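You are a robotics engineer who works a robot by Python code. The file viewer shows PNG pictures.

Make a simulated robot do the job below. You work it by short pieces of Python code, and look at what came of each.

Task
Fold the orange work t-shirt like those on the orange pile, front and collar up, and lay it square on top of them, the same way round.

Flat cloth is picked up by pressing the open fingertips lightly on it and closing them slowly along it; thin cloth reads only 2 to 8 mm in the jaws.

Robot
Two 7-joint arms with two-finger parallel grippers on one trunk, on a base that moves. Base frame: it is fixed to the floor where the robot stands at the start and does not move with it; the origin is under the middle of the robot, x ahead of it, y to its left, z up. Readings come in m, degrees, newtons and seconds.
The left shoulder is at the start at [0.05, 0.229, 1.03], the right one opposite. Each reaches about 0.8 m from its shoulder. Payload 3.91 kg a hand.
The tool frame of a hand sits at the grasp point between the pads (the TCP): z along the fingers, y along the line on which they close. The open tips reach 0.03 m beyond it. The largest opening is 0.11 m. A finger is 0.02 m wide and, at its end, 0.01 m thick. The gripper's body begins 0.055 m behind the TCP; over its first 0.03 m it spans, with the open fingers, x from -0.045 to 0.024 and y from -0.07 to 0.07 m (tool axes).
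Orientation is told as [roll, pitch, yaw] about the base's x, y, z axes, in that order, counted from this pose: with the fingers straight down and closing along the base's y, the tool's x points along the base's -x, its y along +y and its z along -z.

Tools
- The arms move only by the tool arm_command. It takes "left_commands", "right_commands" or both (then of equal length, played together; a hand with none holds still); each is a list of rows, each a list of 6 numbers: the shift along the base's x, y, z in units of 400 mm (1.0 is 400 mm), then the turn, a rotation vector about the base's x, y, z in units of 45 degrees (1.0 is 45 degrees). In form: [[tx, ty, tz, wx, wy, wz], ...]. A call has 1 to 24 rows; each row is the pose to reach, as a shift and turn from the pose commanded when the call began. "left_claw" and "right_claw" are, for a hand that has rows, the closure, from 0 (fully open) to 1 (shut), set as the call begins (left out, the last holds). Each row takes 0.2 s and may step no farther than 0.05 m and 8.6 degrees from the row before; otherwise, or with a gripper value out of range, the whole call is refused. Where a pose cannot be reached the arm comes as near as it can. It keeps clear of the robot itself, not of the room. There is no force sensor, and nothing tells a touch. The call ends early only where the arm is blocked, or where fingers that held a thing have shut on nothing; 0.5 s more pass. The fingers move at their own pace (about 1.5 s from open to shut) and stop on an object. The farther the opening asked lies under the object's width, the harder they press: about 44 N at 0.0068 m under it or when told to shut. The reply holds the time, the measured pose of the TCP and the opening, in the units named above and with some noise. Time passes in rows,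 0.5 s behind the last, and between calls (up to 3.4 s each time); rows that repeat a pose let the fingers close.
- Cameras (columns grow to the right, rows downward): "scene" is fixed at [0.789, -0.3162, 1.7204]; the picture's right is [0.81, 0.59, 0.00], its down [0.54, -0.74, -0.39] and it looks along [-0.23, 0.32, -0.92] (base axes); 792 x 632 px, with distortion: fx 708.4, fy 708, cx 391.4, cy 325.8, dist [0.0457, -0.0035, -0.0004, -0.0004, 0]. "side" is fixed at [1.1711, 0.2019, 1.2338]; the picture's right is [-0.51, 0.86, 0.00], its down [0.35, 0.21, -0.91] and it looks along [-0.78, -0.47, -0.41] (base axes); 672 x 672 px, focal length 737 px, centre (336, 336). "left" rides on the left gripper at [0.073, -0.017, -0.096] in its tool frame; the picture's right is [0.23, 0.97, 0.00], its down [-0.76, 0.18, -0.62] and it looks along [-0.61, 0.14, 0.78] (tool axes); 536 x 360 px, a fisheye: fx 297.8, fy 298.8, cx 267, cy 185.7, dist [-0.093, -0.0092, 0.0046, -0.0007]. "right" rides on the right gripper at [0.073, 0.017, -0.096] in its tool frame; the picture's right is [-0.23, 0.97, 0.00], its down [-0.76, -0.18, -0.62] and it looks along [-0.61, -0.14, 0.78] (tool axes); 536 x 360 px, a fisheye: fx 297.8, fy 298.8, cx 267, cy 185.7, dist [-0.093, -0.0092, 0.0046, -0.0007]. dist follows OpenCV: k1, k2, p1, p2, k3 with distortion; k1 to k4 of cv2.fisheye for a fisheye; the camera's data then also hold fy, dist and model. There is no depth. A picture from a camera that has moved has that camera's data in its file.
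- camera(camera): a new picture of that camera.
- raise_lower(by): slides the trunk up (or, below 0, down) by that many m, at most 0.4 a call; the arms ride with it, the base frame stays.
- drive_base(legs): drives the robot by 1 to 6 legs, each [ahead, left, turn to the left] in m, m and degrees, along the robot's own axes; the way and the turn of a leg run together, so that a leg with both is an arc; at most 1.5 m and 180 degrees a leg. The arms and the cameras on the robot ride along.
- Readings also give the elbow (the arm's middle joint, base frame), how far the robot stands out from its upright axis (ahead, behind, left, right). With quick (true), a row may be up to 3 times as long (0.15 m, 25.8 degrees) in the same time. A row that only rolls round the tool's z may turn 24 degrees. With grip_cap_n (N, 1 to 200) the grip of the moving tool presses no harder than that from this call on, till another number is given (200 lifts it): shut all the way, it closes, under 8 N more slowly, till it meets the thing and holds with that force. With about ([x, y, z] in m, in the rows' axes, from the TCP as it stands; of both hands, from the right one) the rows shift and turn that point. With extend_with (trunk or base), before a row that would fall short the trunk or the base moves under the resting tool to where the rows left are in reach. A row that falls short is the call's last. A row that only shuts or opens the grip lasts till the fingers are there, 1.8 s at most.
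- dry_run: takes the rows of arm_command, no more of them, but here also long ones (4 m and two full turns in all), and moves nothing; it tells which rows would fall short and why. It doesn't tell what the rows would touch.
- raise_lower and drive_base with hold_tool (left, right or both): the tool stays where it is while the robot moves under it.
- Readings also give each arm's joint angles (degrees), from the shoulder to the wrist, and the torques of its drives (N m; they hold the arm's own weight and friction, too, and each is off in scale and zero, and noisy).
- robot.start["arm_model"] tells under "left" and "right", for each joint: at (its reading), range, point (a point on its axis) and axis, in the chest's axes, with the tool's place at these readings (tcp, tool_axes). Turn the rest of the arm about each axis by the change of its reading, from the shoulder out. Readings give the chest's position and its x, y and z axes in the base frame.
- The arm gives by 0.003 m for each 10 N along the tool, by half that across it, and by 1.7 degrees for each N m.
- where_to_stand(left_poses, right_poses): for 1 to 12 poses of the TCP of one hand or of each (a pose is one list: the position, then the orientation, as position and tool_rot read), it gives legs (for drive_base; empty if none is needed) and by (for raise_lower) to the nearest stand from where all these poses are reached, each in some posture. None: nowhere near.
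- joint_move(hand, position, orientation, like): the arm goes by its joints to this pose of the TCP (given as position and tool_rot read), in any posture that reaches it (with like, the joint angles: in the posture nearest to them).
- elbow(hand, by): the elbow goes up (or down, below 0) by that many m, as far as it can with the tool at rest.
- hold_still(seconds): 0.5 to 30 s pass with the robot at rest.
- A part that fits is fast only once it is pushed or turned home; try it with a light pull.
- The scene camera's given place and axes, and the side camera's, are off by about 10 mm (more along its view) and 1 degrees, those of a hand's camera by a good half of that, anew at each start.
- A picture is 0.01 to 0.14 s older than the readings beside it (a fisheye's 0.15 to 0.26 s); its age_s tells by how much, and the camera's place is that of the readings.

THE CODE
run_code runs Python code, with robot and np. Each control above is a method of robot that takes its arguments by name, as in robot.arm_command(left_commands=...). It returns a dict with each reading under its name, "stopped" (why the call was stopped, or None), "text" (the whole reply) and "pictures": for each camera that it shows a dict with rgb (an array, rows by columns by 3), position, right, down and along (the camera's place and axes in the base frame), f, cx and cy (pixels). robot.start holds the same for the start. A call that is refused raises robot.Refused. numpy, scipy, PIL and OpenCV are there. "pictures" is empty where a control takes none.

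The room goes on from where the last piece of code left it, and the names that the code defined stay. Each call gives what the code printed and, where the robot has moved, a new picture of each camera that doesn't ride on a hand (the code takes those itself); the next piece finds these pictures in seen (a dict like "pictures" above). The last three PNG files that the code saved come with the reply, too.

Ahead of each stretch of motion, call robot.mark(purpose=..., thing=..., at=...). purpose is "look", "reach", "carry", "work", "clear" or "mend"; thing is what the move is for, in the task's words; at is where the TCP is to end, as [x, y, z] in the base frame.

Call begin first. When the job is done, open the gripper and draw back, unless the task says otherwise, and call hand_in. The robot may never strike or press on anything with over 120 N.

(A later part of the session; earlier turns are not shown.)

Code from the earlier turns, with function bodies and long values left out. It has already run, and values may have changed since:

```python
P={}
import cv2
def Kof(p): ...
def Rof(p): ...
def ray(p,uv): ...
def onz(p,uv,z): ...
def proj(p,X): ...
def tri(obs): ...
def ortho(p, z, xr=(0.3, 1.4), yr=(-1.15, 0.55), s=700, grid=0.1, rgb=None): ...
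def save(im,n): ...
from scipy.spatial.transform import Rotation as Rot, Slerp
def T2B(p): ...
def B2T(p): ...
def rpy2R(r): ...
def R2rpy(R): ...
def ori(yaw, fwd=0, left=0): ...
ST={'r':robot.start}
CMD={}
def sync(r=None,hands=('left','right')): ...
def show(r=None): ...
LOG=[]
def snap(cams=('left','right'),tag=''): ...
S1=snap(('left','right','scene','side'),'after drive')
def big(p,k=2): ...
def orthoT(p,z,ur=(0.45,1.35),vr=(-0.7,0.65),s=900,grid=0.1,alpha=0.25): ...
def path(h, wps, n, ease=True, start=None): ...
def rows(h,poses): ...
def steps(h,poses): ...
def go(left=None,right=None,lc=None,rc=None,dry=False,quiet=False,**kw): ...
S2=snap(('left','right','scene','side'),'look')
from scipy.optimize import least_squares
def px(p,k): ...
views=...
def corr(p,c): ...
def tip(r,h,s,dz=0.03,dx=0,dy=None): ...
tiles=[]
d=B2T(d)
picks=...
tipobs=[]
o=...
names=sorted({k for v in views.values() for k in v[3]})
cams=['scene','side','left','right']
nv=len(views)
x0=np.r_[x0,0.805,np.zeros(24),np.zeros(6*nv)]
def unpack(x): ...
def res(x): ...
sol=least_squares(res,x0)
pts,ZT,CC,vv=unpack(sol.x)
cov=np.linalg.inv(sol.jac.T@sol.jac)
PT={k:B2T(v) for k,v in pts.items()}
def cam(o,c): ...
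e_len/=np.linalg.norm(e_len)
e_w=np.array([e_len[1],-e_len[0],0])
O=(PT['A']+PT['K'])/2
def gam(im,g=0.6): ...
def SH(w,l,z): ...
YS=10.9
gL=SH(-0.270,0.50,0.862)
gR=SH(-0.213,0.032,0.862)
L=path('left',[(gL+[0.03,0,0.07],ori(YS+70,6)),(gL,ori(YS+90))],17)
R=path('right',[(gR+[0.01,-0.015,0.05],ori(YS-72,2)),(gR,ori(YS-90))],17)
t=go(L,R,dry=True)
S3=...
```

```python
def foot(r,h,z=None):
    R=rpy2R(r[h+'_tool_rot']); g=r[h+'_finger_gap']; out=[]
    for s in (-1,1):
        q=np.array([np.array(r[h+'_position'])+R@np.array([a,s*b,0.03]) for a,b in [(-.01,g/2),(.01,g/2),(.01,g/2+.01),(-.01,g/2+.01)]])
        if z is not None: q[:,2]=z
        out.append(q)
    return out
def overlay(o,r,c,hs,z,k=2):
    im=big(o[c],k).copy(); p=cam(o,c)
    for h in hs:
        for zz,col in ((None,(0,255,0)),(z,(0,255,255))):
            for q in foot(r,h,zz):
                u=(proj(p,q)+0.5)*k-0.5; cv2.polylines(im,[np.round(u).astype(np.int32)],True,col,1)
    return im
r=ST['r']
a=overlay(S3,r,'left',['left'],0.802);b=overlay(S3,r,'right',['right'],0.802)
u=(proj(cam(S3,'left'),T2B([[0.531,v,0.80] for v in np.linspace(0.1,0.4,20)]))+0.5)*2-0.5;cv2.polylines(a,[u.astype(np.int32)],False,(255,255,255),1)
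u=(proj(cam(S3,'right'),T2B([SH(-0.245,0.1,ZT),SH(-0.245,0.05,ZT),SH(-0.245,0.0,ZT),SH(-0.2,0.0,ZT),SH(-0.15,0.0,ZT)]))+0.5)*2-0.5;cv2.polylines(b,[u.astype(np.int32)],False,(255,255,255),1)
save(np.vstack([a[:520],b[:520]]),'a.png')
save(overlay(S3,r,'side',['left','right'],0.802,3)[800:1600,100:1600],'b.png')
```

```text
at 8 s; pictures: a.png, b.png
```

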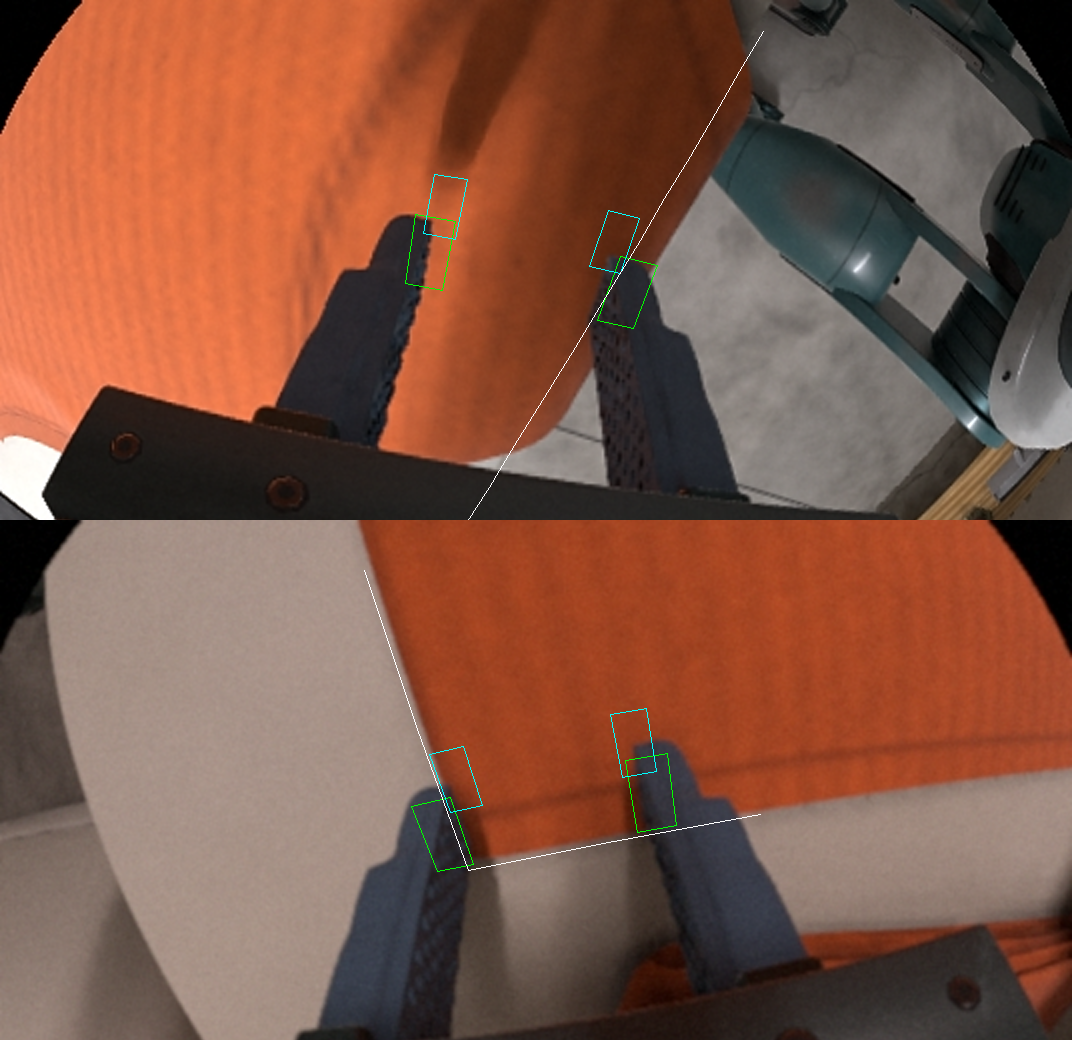

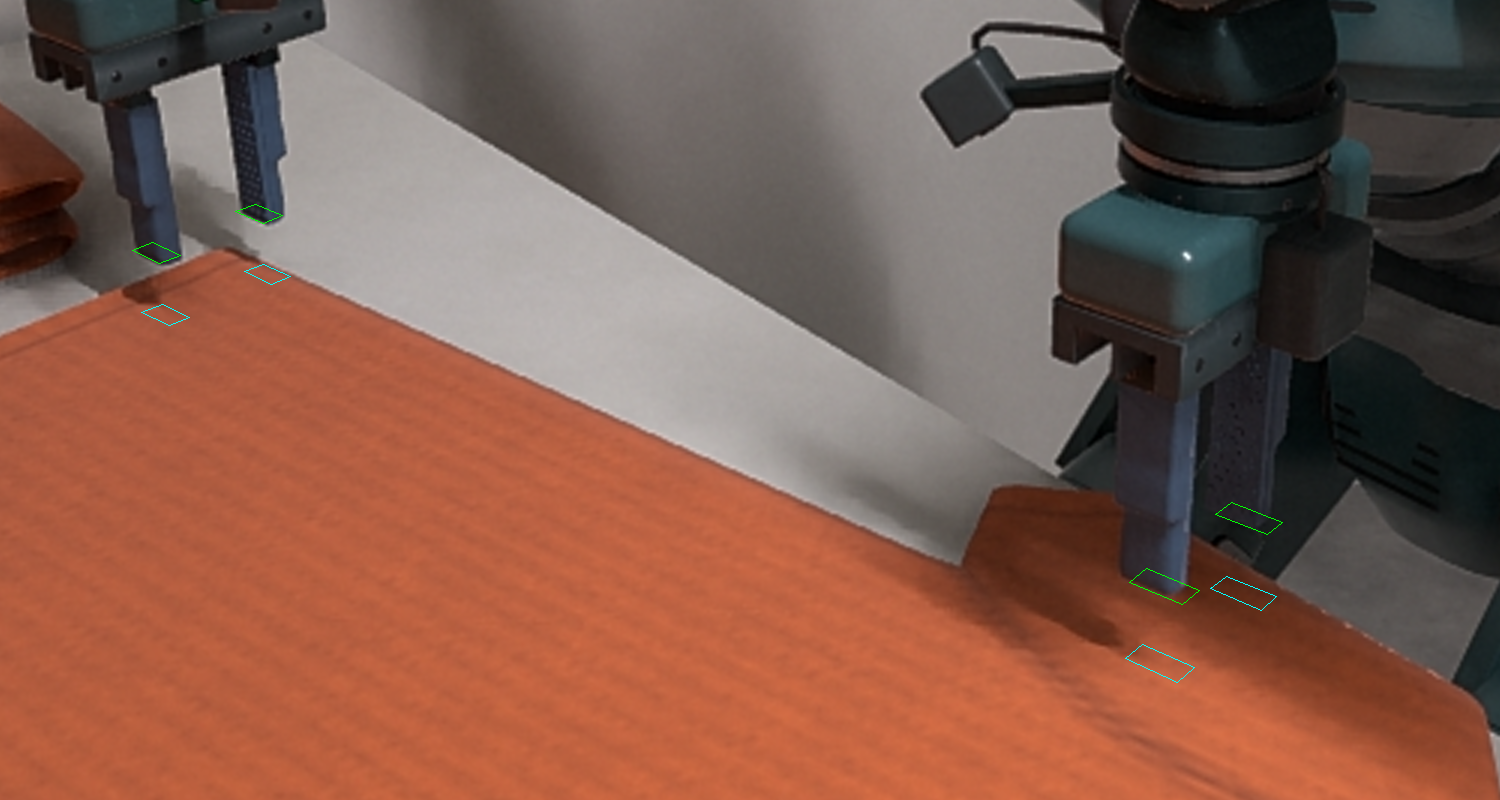

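```python
gL=SH(-0.271,0.50,0.830); gR=SH(-0.211,0.030,0.830)
robot.mark(purpose='reach',thing='orange work t-shirt (near sleeve and near hem corner)',at=T2B(gR).tolist())
r=go(path('left',[(gL,ori(YS+90))],4),path('right',[(gR,ori(YS-90))],4))
S4=snap(('left','right','side'),'touch1')
save(np.vstack([big(S4['left'])[:520],big(S4['right'])[:520]]),'a.png')
```

```text
t 9.1 stopped None base [0.2846, -0.0704, -19.7] T [0.2915 0.0312] chest [0.285, -0.0698, 1.031] out [0.48, 0.3, 0.49, 0.52]
left T [0.5628 0.1878 0.8305] rpyT [ -0.1   0.  100.7] gap 0.0418 elbT [0.5483 0.4525 1.1608] 
   q [125.1, 41.1, -128.6, 142.7, -84.1, 61.7, 11.9] tau [8.87, -1.59, 3.9, -0.08, 0.13, -0.04, -0.07] 
   err [-0.0003  0.0005  0.0005]
right T [ 0.7114 -0.2626  0.8351] rpyT [  0.5  -0.1 -79.2] gap 0.0415 elbT [ 0.5044 -0.4155  1.1819] 
   q [-42.2, 133.8, 25.0, 112.1, -67.0, 56.4, -60.0] tau [7.59, 3.77, 1.93, -1.04, -0.02, -0.13, -0.03] 
   err [0.0006 0.0003 0.0051]
at 10 s; pictures: scene, side, a.png
```

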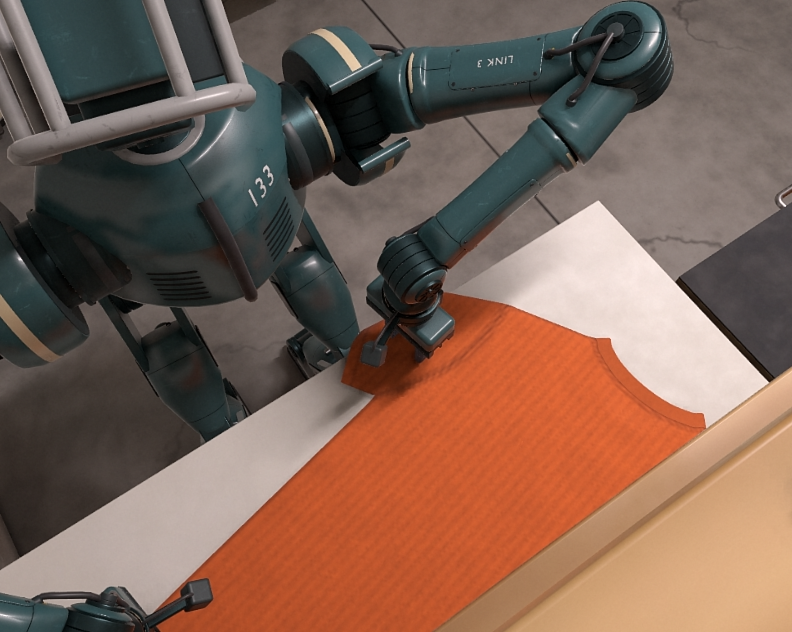

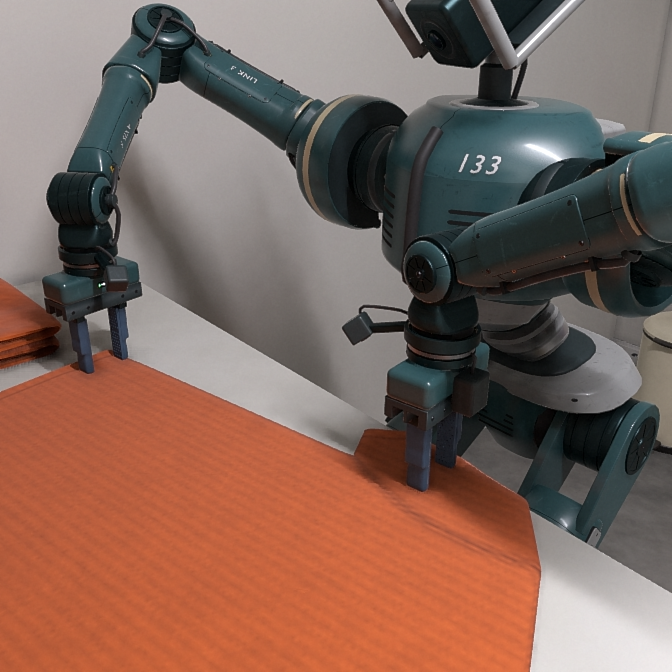

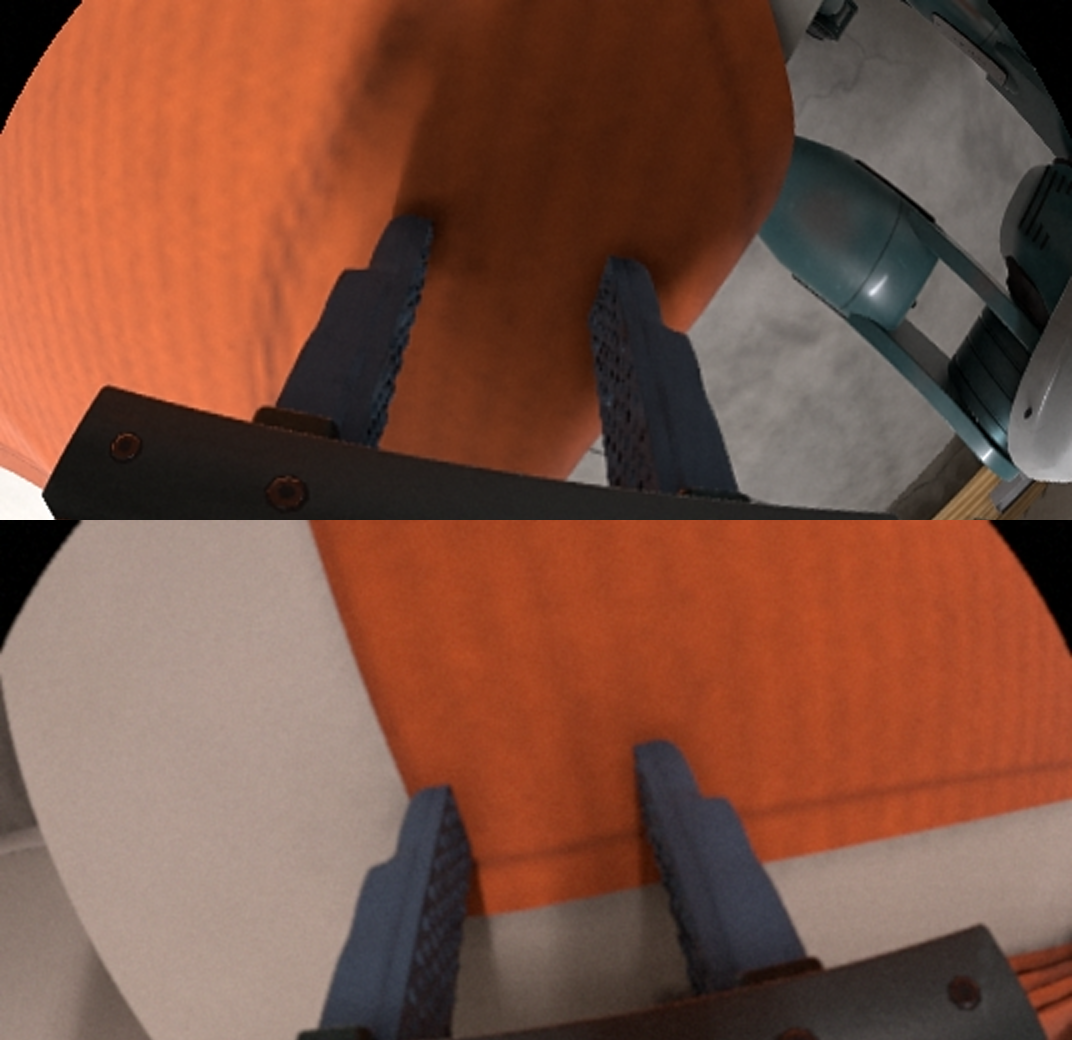

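```python
gL=SH(-0.271,0.50,0.8272); gR=SH(-0.211,0.030,0.8325)
robot.mark(purpose='reach',thing='orange work t-shirt (pinch near sleeve and near hem corner)',at=T2B(gR).tolist())
r=go(path('left',[(gL,ori(YS+90))],1),path('right',[(gR,ori(YS-90))],1))
eL=r['left_position'][2]-gL[2]; eR=r['right_position'][2]-gR[2]
if eL>0.0012 and eR>0.0012:
    r=go([CMD['left']],[CMD['right']],lc=1,rc=1)
S5=snap(('left','right','side'),'pinch1')
save(np.vstack([big(S5['left'])[:520],big(S5['right'])[:520]]),'a.png')
```

```text
t 10.0 stopped None base [0.2847, -0.0704, -19.7] T [0.2916 0.0312] chest [0.285, -0.07, 1.0308] out [0.48, 0.3, 0.49, 0.52]
left T [0.5629 0.1874 0.8299] rpyT [ -0.1   0.  100.7] gap 0.0418 elbT [0.5492 0.453  1.1612] 
   q [125.0, 41.0, -128.6, 142.7, -84.1, 61.7, 11.9] tau [7.0, -1.93, 3.24, -0.61, -0.13, -0.29, -0.03] 
   err [-0.0002  0.0001  0.0027]
right T [ 0.7114 -0.2627  0.8352] rpyT [  0.4   0.  -79.2] gap 0.0415 elbT [ 0.5044 -0.4155  1.1819] 
   q [-42.1, 133.7, 25.0, 112.2, -67.0, 56.5, -60.1] tau [9.14, 3.77, 2.49, -1.62, 0.1, 0.21, -0.04] 
   err [0.0005 0.0001 0.0027]
t 15.6 stopped None base [0.2847, -0.0704, -19.7] T [0.2916 0.0312] chest [0.2851, -0.0701, 1.0307] out [0.48, 0.3, 0.49, 0.52]
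left T [0.5629 0.1869 0.8298] rpyT [ -0.1   0.2 100.7] gap 0.004 elbT [0.5491 0.4531 1.1601] 
   q [124.9, 41.1, -128.5, 142.7, -84.3, 61.6, 12.0] tau [7.24, -2.11, 3.13, -0.27, 0.02, -0.07, -0.06] 
   err [-0.0002 -0.0004  0.0026]
right T [ 0.7118 -0.2628  0.8353] rpyT [  0.3  -0.1 -79.1] gap 0.0035 elbT [ 0.5055 -0.4152  1.1819] 
   q [-42.2, 133.9, 25.1, 112.1, -66.9, 56.7, -60.3] tau [8.95, 4.01, 2.67, -1.15, -0.03, 0.21, -0.01] 
   err [0.0009 0.0001 0.0028]
at 16 s; pictures: scene, side, a.png
```

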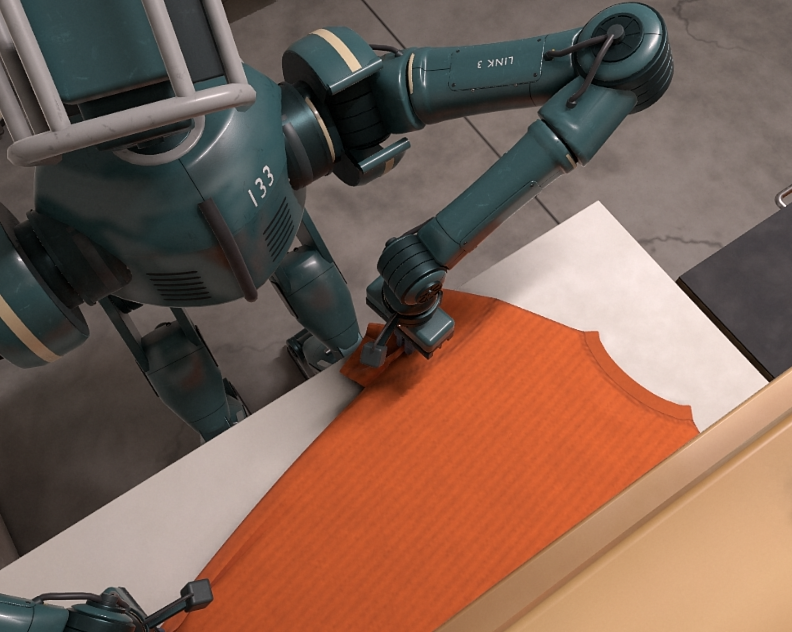

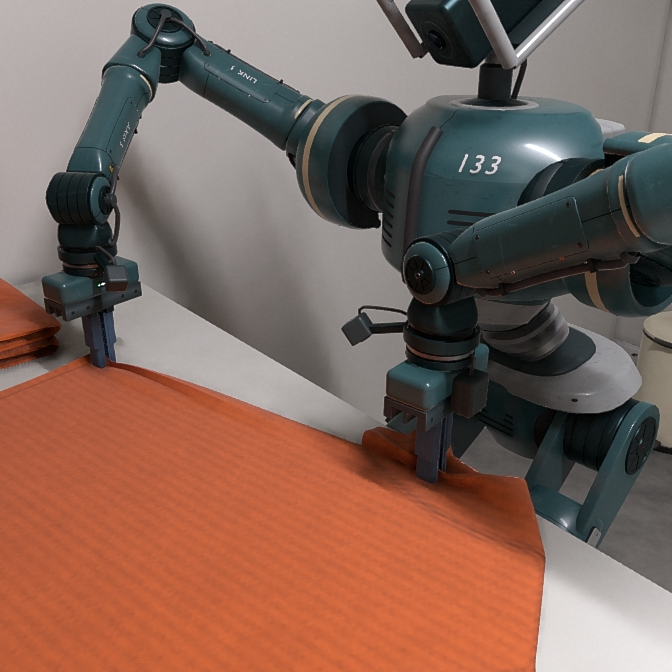

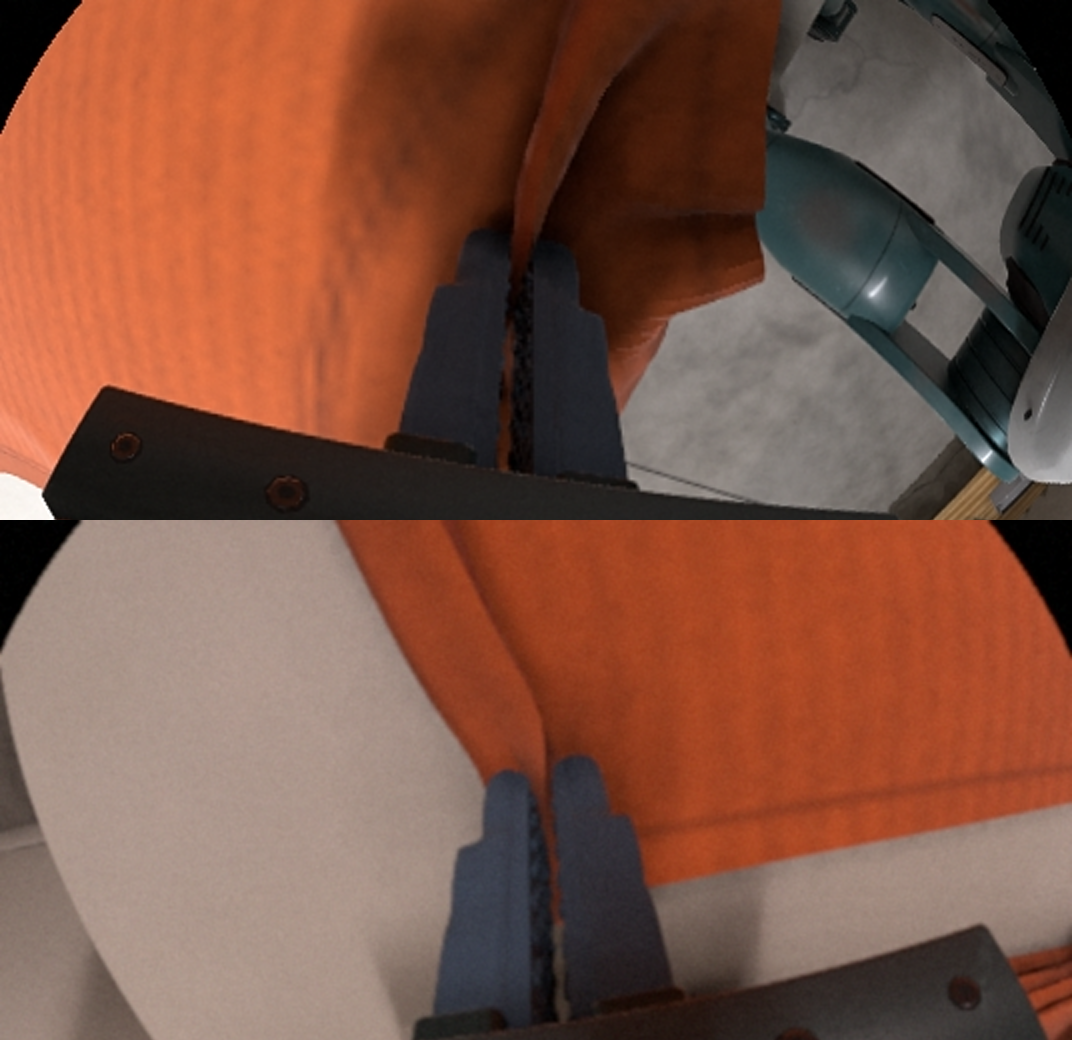

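```python
def tp(tipT,R):  # pose from a fingertip point in the table frame
    return (np.array(tipT,float)-0.03*B2T(R[:,2]),R)
ZL,ZR=0.800,0.805     # tip height readings at touch
def poses(lst): return [(T2B(p),R) for p,R in lst]
n=12; L=[];R=[]
l0=np.array([0.563,0.187]); r0=np.array([0.7115,-0.2628]); m0=(l0+r0)/2; m1=np.array([0.477,-0.030])
for i in range(1,n+1):
    t=i/n; h=min(1,t*4); s=0.5-0.5*np.cos(np.pi*t); a=np.radians(-YS*s)
    Rm=np.array([[np.cos(a),-np.sin(a)],[np.sin(a),np.cos(a)]]); m=m0+(m1-m0)*s
    l=m+Rm@(l0-m0); rr=m+Rm@(r0-m0)
    L.append(tp([*l,ZL+0.016*h],ori(90+YS*(1-s),-38*s))); R.append(tp([*rr,ZR+0.014*h],ori(-90+YS*(1-s),-25*s)))
print(l,rr)
L=poses(L);R=poses(R)
t=go(L,R,dry=True)
```

```text
[0.4466 0.2049] [ 0.5074 -0.2649]
left max step (np.float64(0.01287398685058198), np.float64(5.115748554675533))
right max step (np.float64(0.024800294519809682), np.float64(3.529295519512544))
every row is in reach
at 16 s; pictures: scene, side
```

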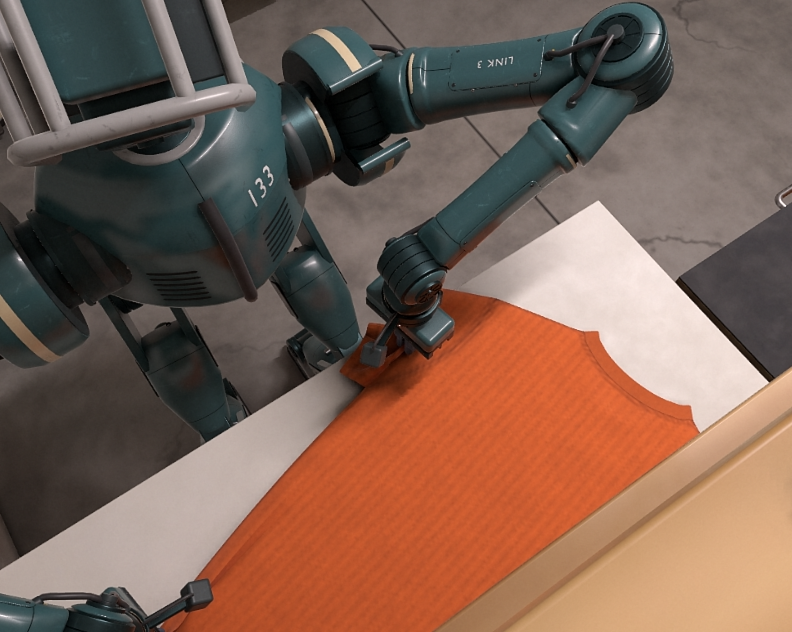

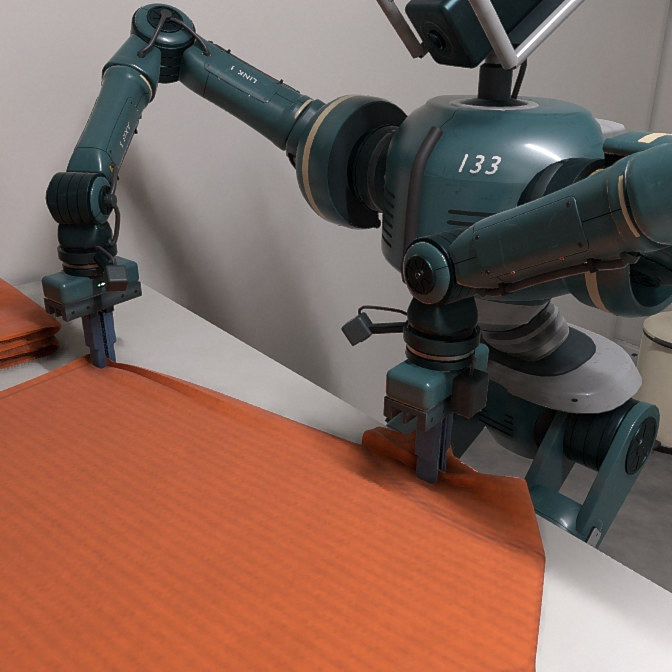

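```python
robot.mark(purpose='work',thing='orange work t-shirt (draw it near and square)',at=R[-1][0].tolist())
r=go(L,R)
S6=snap(('left','right','side','scene'),'dragged')
save(np.vstack([big(S6['left'])[:560],big(S6['right'])[:560]]),'a.png')
save(np.hstack([orthoT(cam(S6,'scene'),ZT,ur=(0.35,1.15),vr=(-0.4,0.6),s=800),orthoT(cam(S6,'side'),ZT,ur=(0.35,1.15),vr=(-0.4,0.6),s=800)]),'b.png')
```

```text
t 18.4 stopped None base [0.2847, -0.0704, -19.7] T [0.2916 0.0312] chest [0.2856, -0.0704, 1.0309] out [0.37, 0.3, 0.52, 0.56]
left T [0.4654 0.2051 0.8391] rpyT [37.9 -0.1 89.7] gap 0.004 elbT [0.5501 0.4769 1.1121] 
   q [114.4, 47.1, -126.4, 139.3, -52.7, 73.0, -17.4] tau [8.52, -2.26, 3.89, 0.63, 0.56, 0.24, -0.06] 
   err [ 0.0003  0.0003 -0.0005]
right T [ 0.521  -0.2649  0.8462] rpyT [-25.1  -0.1 -89.7] gap 0.0035 elbT [ 0.4352 -0.4502  1.1859] 
   q [-24.3, 124.7, 9.4, 135.7, -58.3, 72.4, -46.8] tau [7.05, 6.68, 3.17, -0.47, 0.39, 0.47, 0.01] 
   err [0.001 0.    0.   ]
at 19 s; pictures: scene, side, a.png, b.png
```

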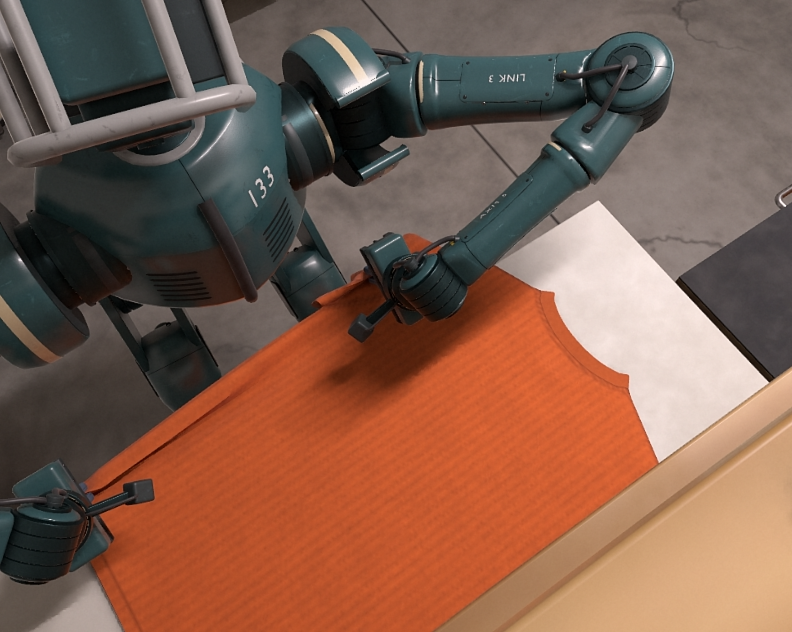

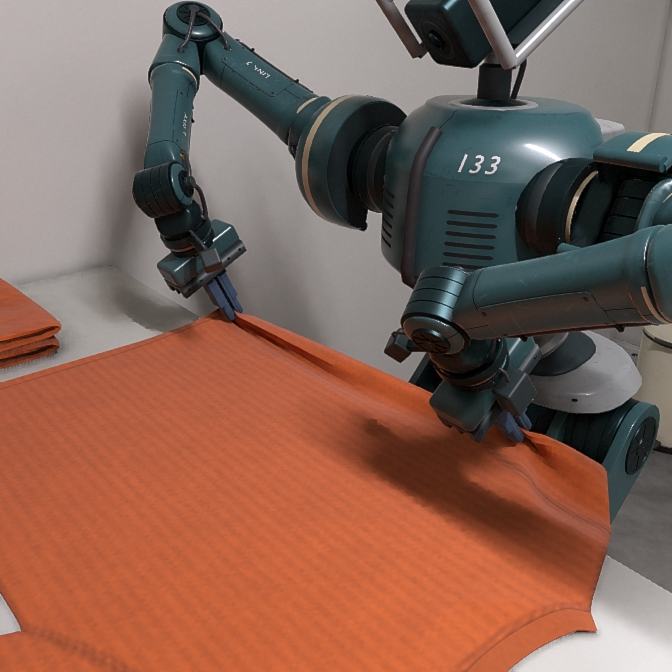

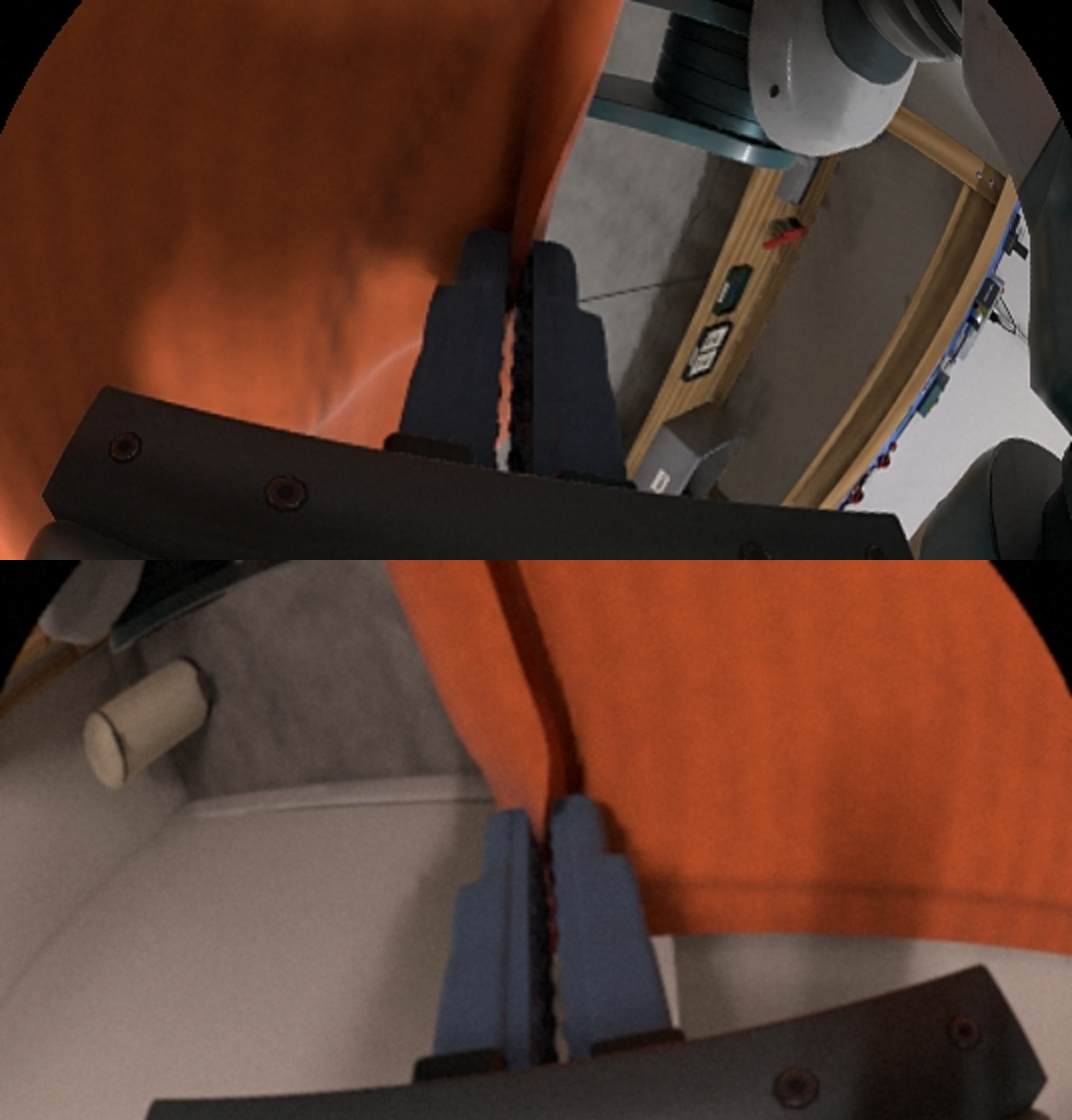

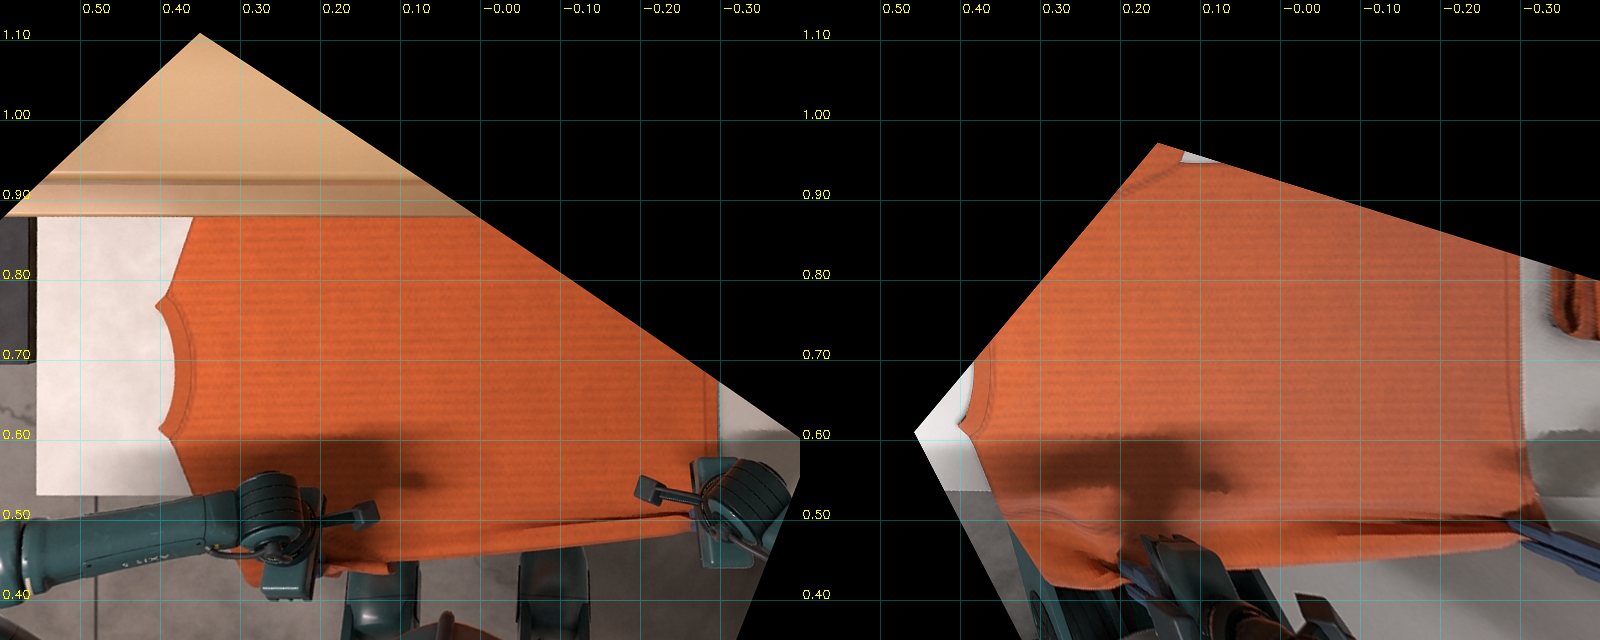

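```python
n=14; L=[];R=[]
for i in range(1,n+1):
    t=i/n; s=0.5*t+0.5*(0.5-0.5*np.cos(np.pi*t)); a=np.pi*s
    ul=0.4466+(0.668-0.4466)*(0.5-0.5*np.cos(a)); zl=ZL+0.016+0.006*s+0.098*np.sin(a)
    ur=0.5074+(0.613-0.5074)*(0.5-0.5*np.cos(a)); zr=ZR+0.014+0.004*s+0.050*np.sin(a)
    L.append(tp([ul,0.2049,zl],ori(90,-38+23*s))); R.append(tp([ur,-0.2649,zr],ori(-90,-25+10*s)))
L=poses(L);R=poses(R)
t=go(L,R,dry=True)
if 'every row' in t:
    robot.mark(purpose='work',thing='orange work t-shirt (fold the near side in)',at=L[-1][0].tolist())
    r=go(L,R)
    S7=snap(('left','right','side','scene'),'fold1')
    save(np.vstack([big(S7['left'])[:560],big(S7['right'])[:560]]),'a.png')
    save(np.hstack([orthoT(cam(S7,'scene'),ZT+0.008,ur=(0.45,1.0),vr=(-0.4,0.5),s=900),orthoT(cam(S7,'side'),ZT+0.008,ur=(0.45,1.0),vr=(-0.4,0.5),s=900)]),'b.png')
```

```text
left max step (np.float64(0.030777344916151656), np.float64(2.1009239416773844))
right max step (np.float64(0.014723958424215283), np.float64(0.9134451920336418))
every row is in reach
t 22.0 stopped None base [0.2847, -0.0704, -19.7] T [0.2916 0.0312] chest [0.2855, -0.0704, 1.0302] out [0.49, 0.3, 0.48, 0.53]
left T [0.6757 0.2049 0.8506] rpyT [15.3 -0.1 89.9] gap 0.0037 elbT [0.5726 0.4446 1.1291] 
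   q [115.6, 39.5, -121.5, 108.7, -61.7, 78.5, -32.5] tau [11.4, -1.97, 5.47, -0.86, 0.11, -0.02, 0.0] 
   err [-0.0001 -0.     -0.0004]
right T [ 0.6209 -0.2651  0.8524] rpyT [-15.1   0.2 -89.8] gap 0.0035 elbT [ 0.4725 -0.4272  1.1939] 
   q [-33.1, 130.9, 19.1, 121.1, -57.0, 68.2, -52.0] tau [10.27, 4.76, 3.46, -1.69, 0.2, 0.36, 0.01] 
   err [ 0.0002 -0.0002  0.0004]
at 22 s; pictures: scene, side, a.png, b.png
```

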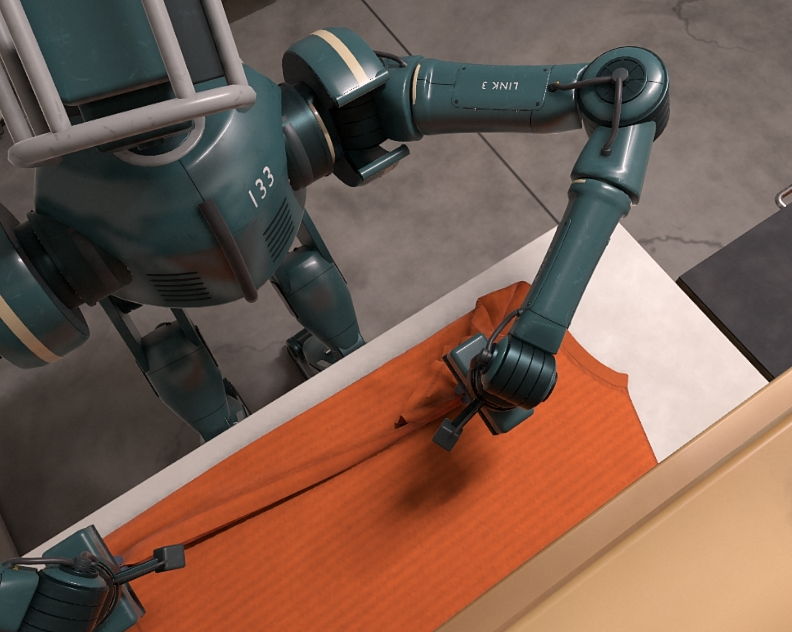

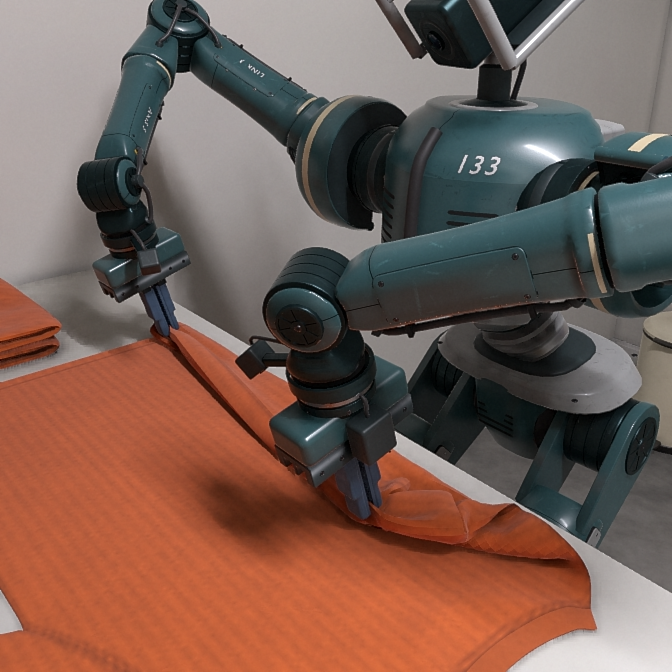

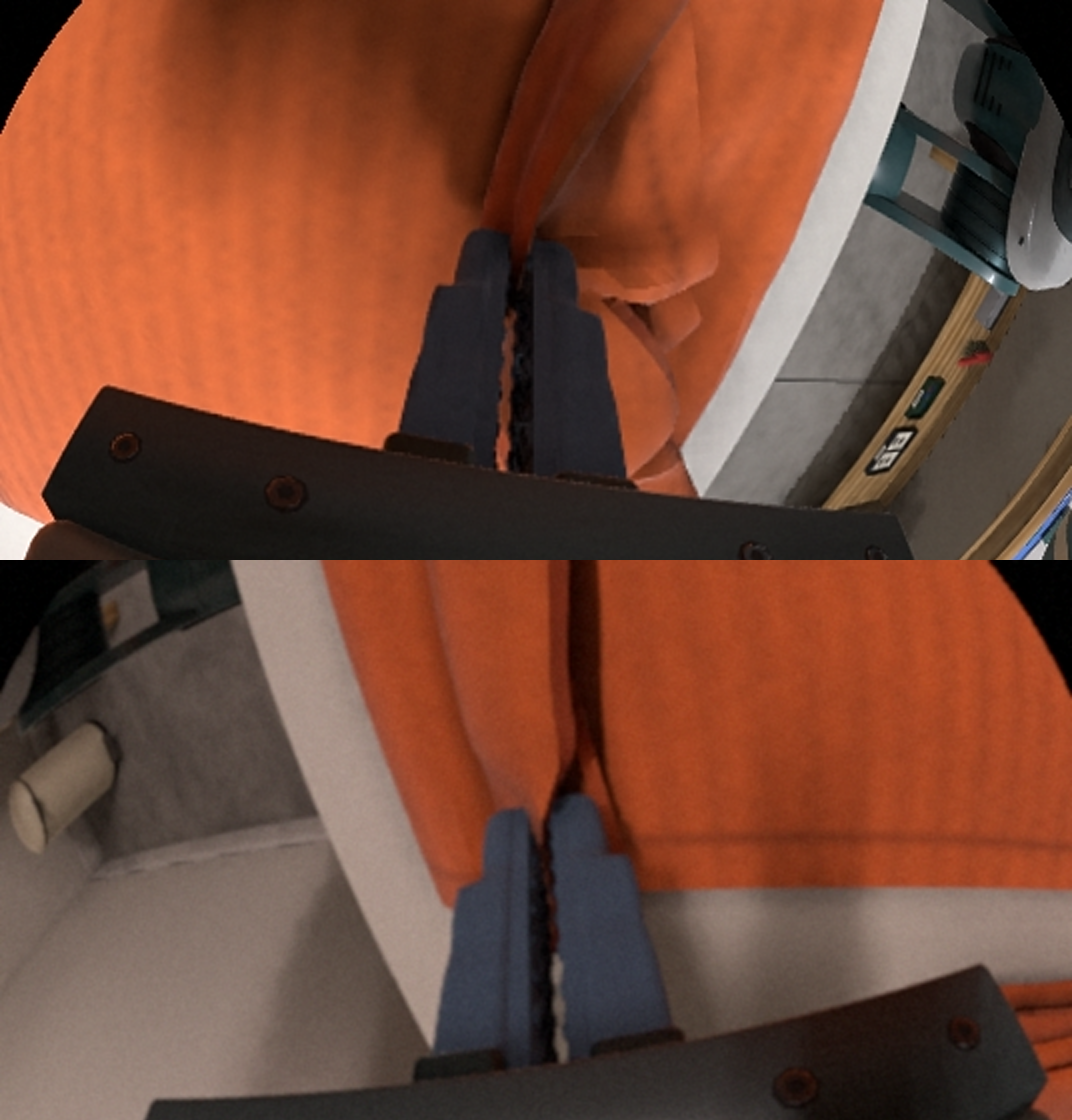

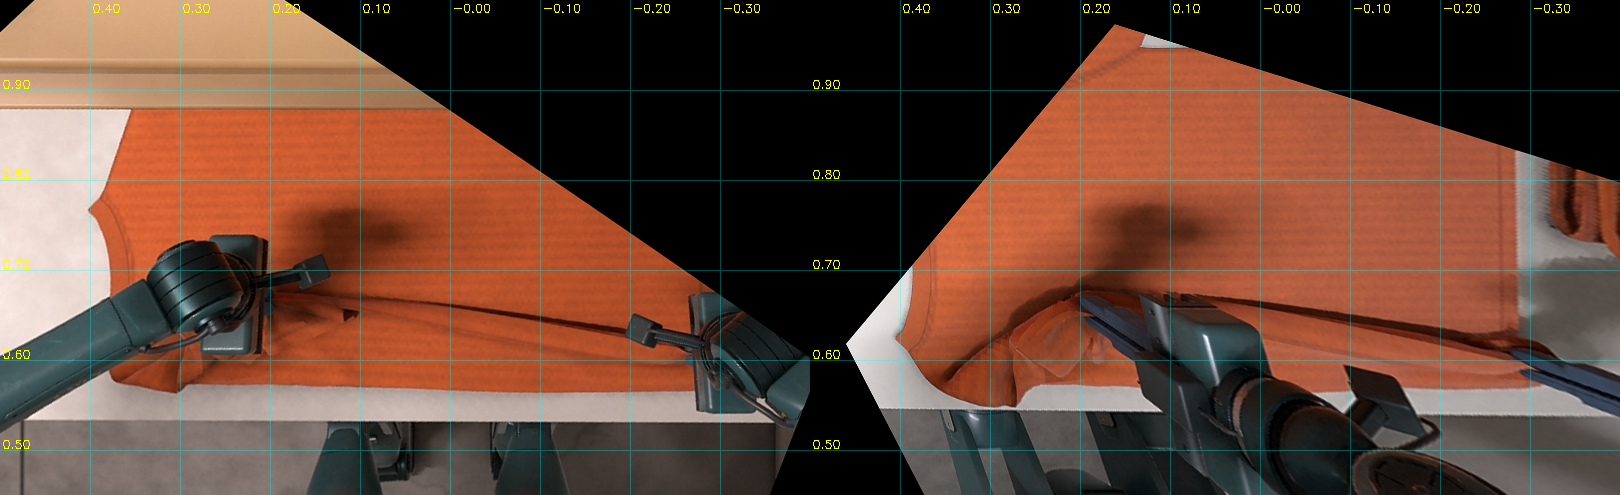

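```python
def crop(p,x0,y0,x1,y1,k): return cv2.resize(p['rgb'][y0:y1,x0:x1],None,fx=k,fy=k,interpolation=cv2.INTER_CUBIC)
save(crop(S7['side'],130,300,640,660,3),'a.png');save(crop(S7['scene'],330,250,660,480,4),'b.png')
```

```text
at 22 s; pictures: a.png, b.png
```

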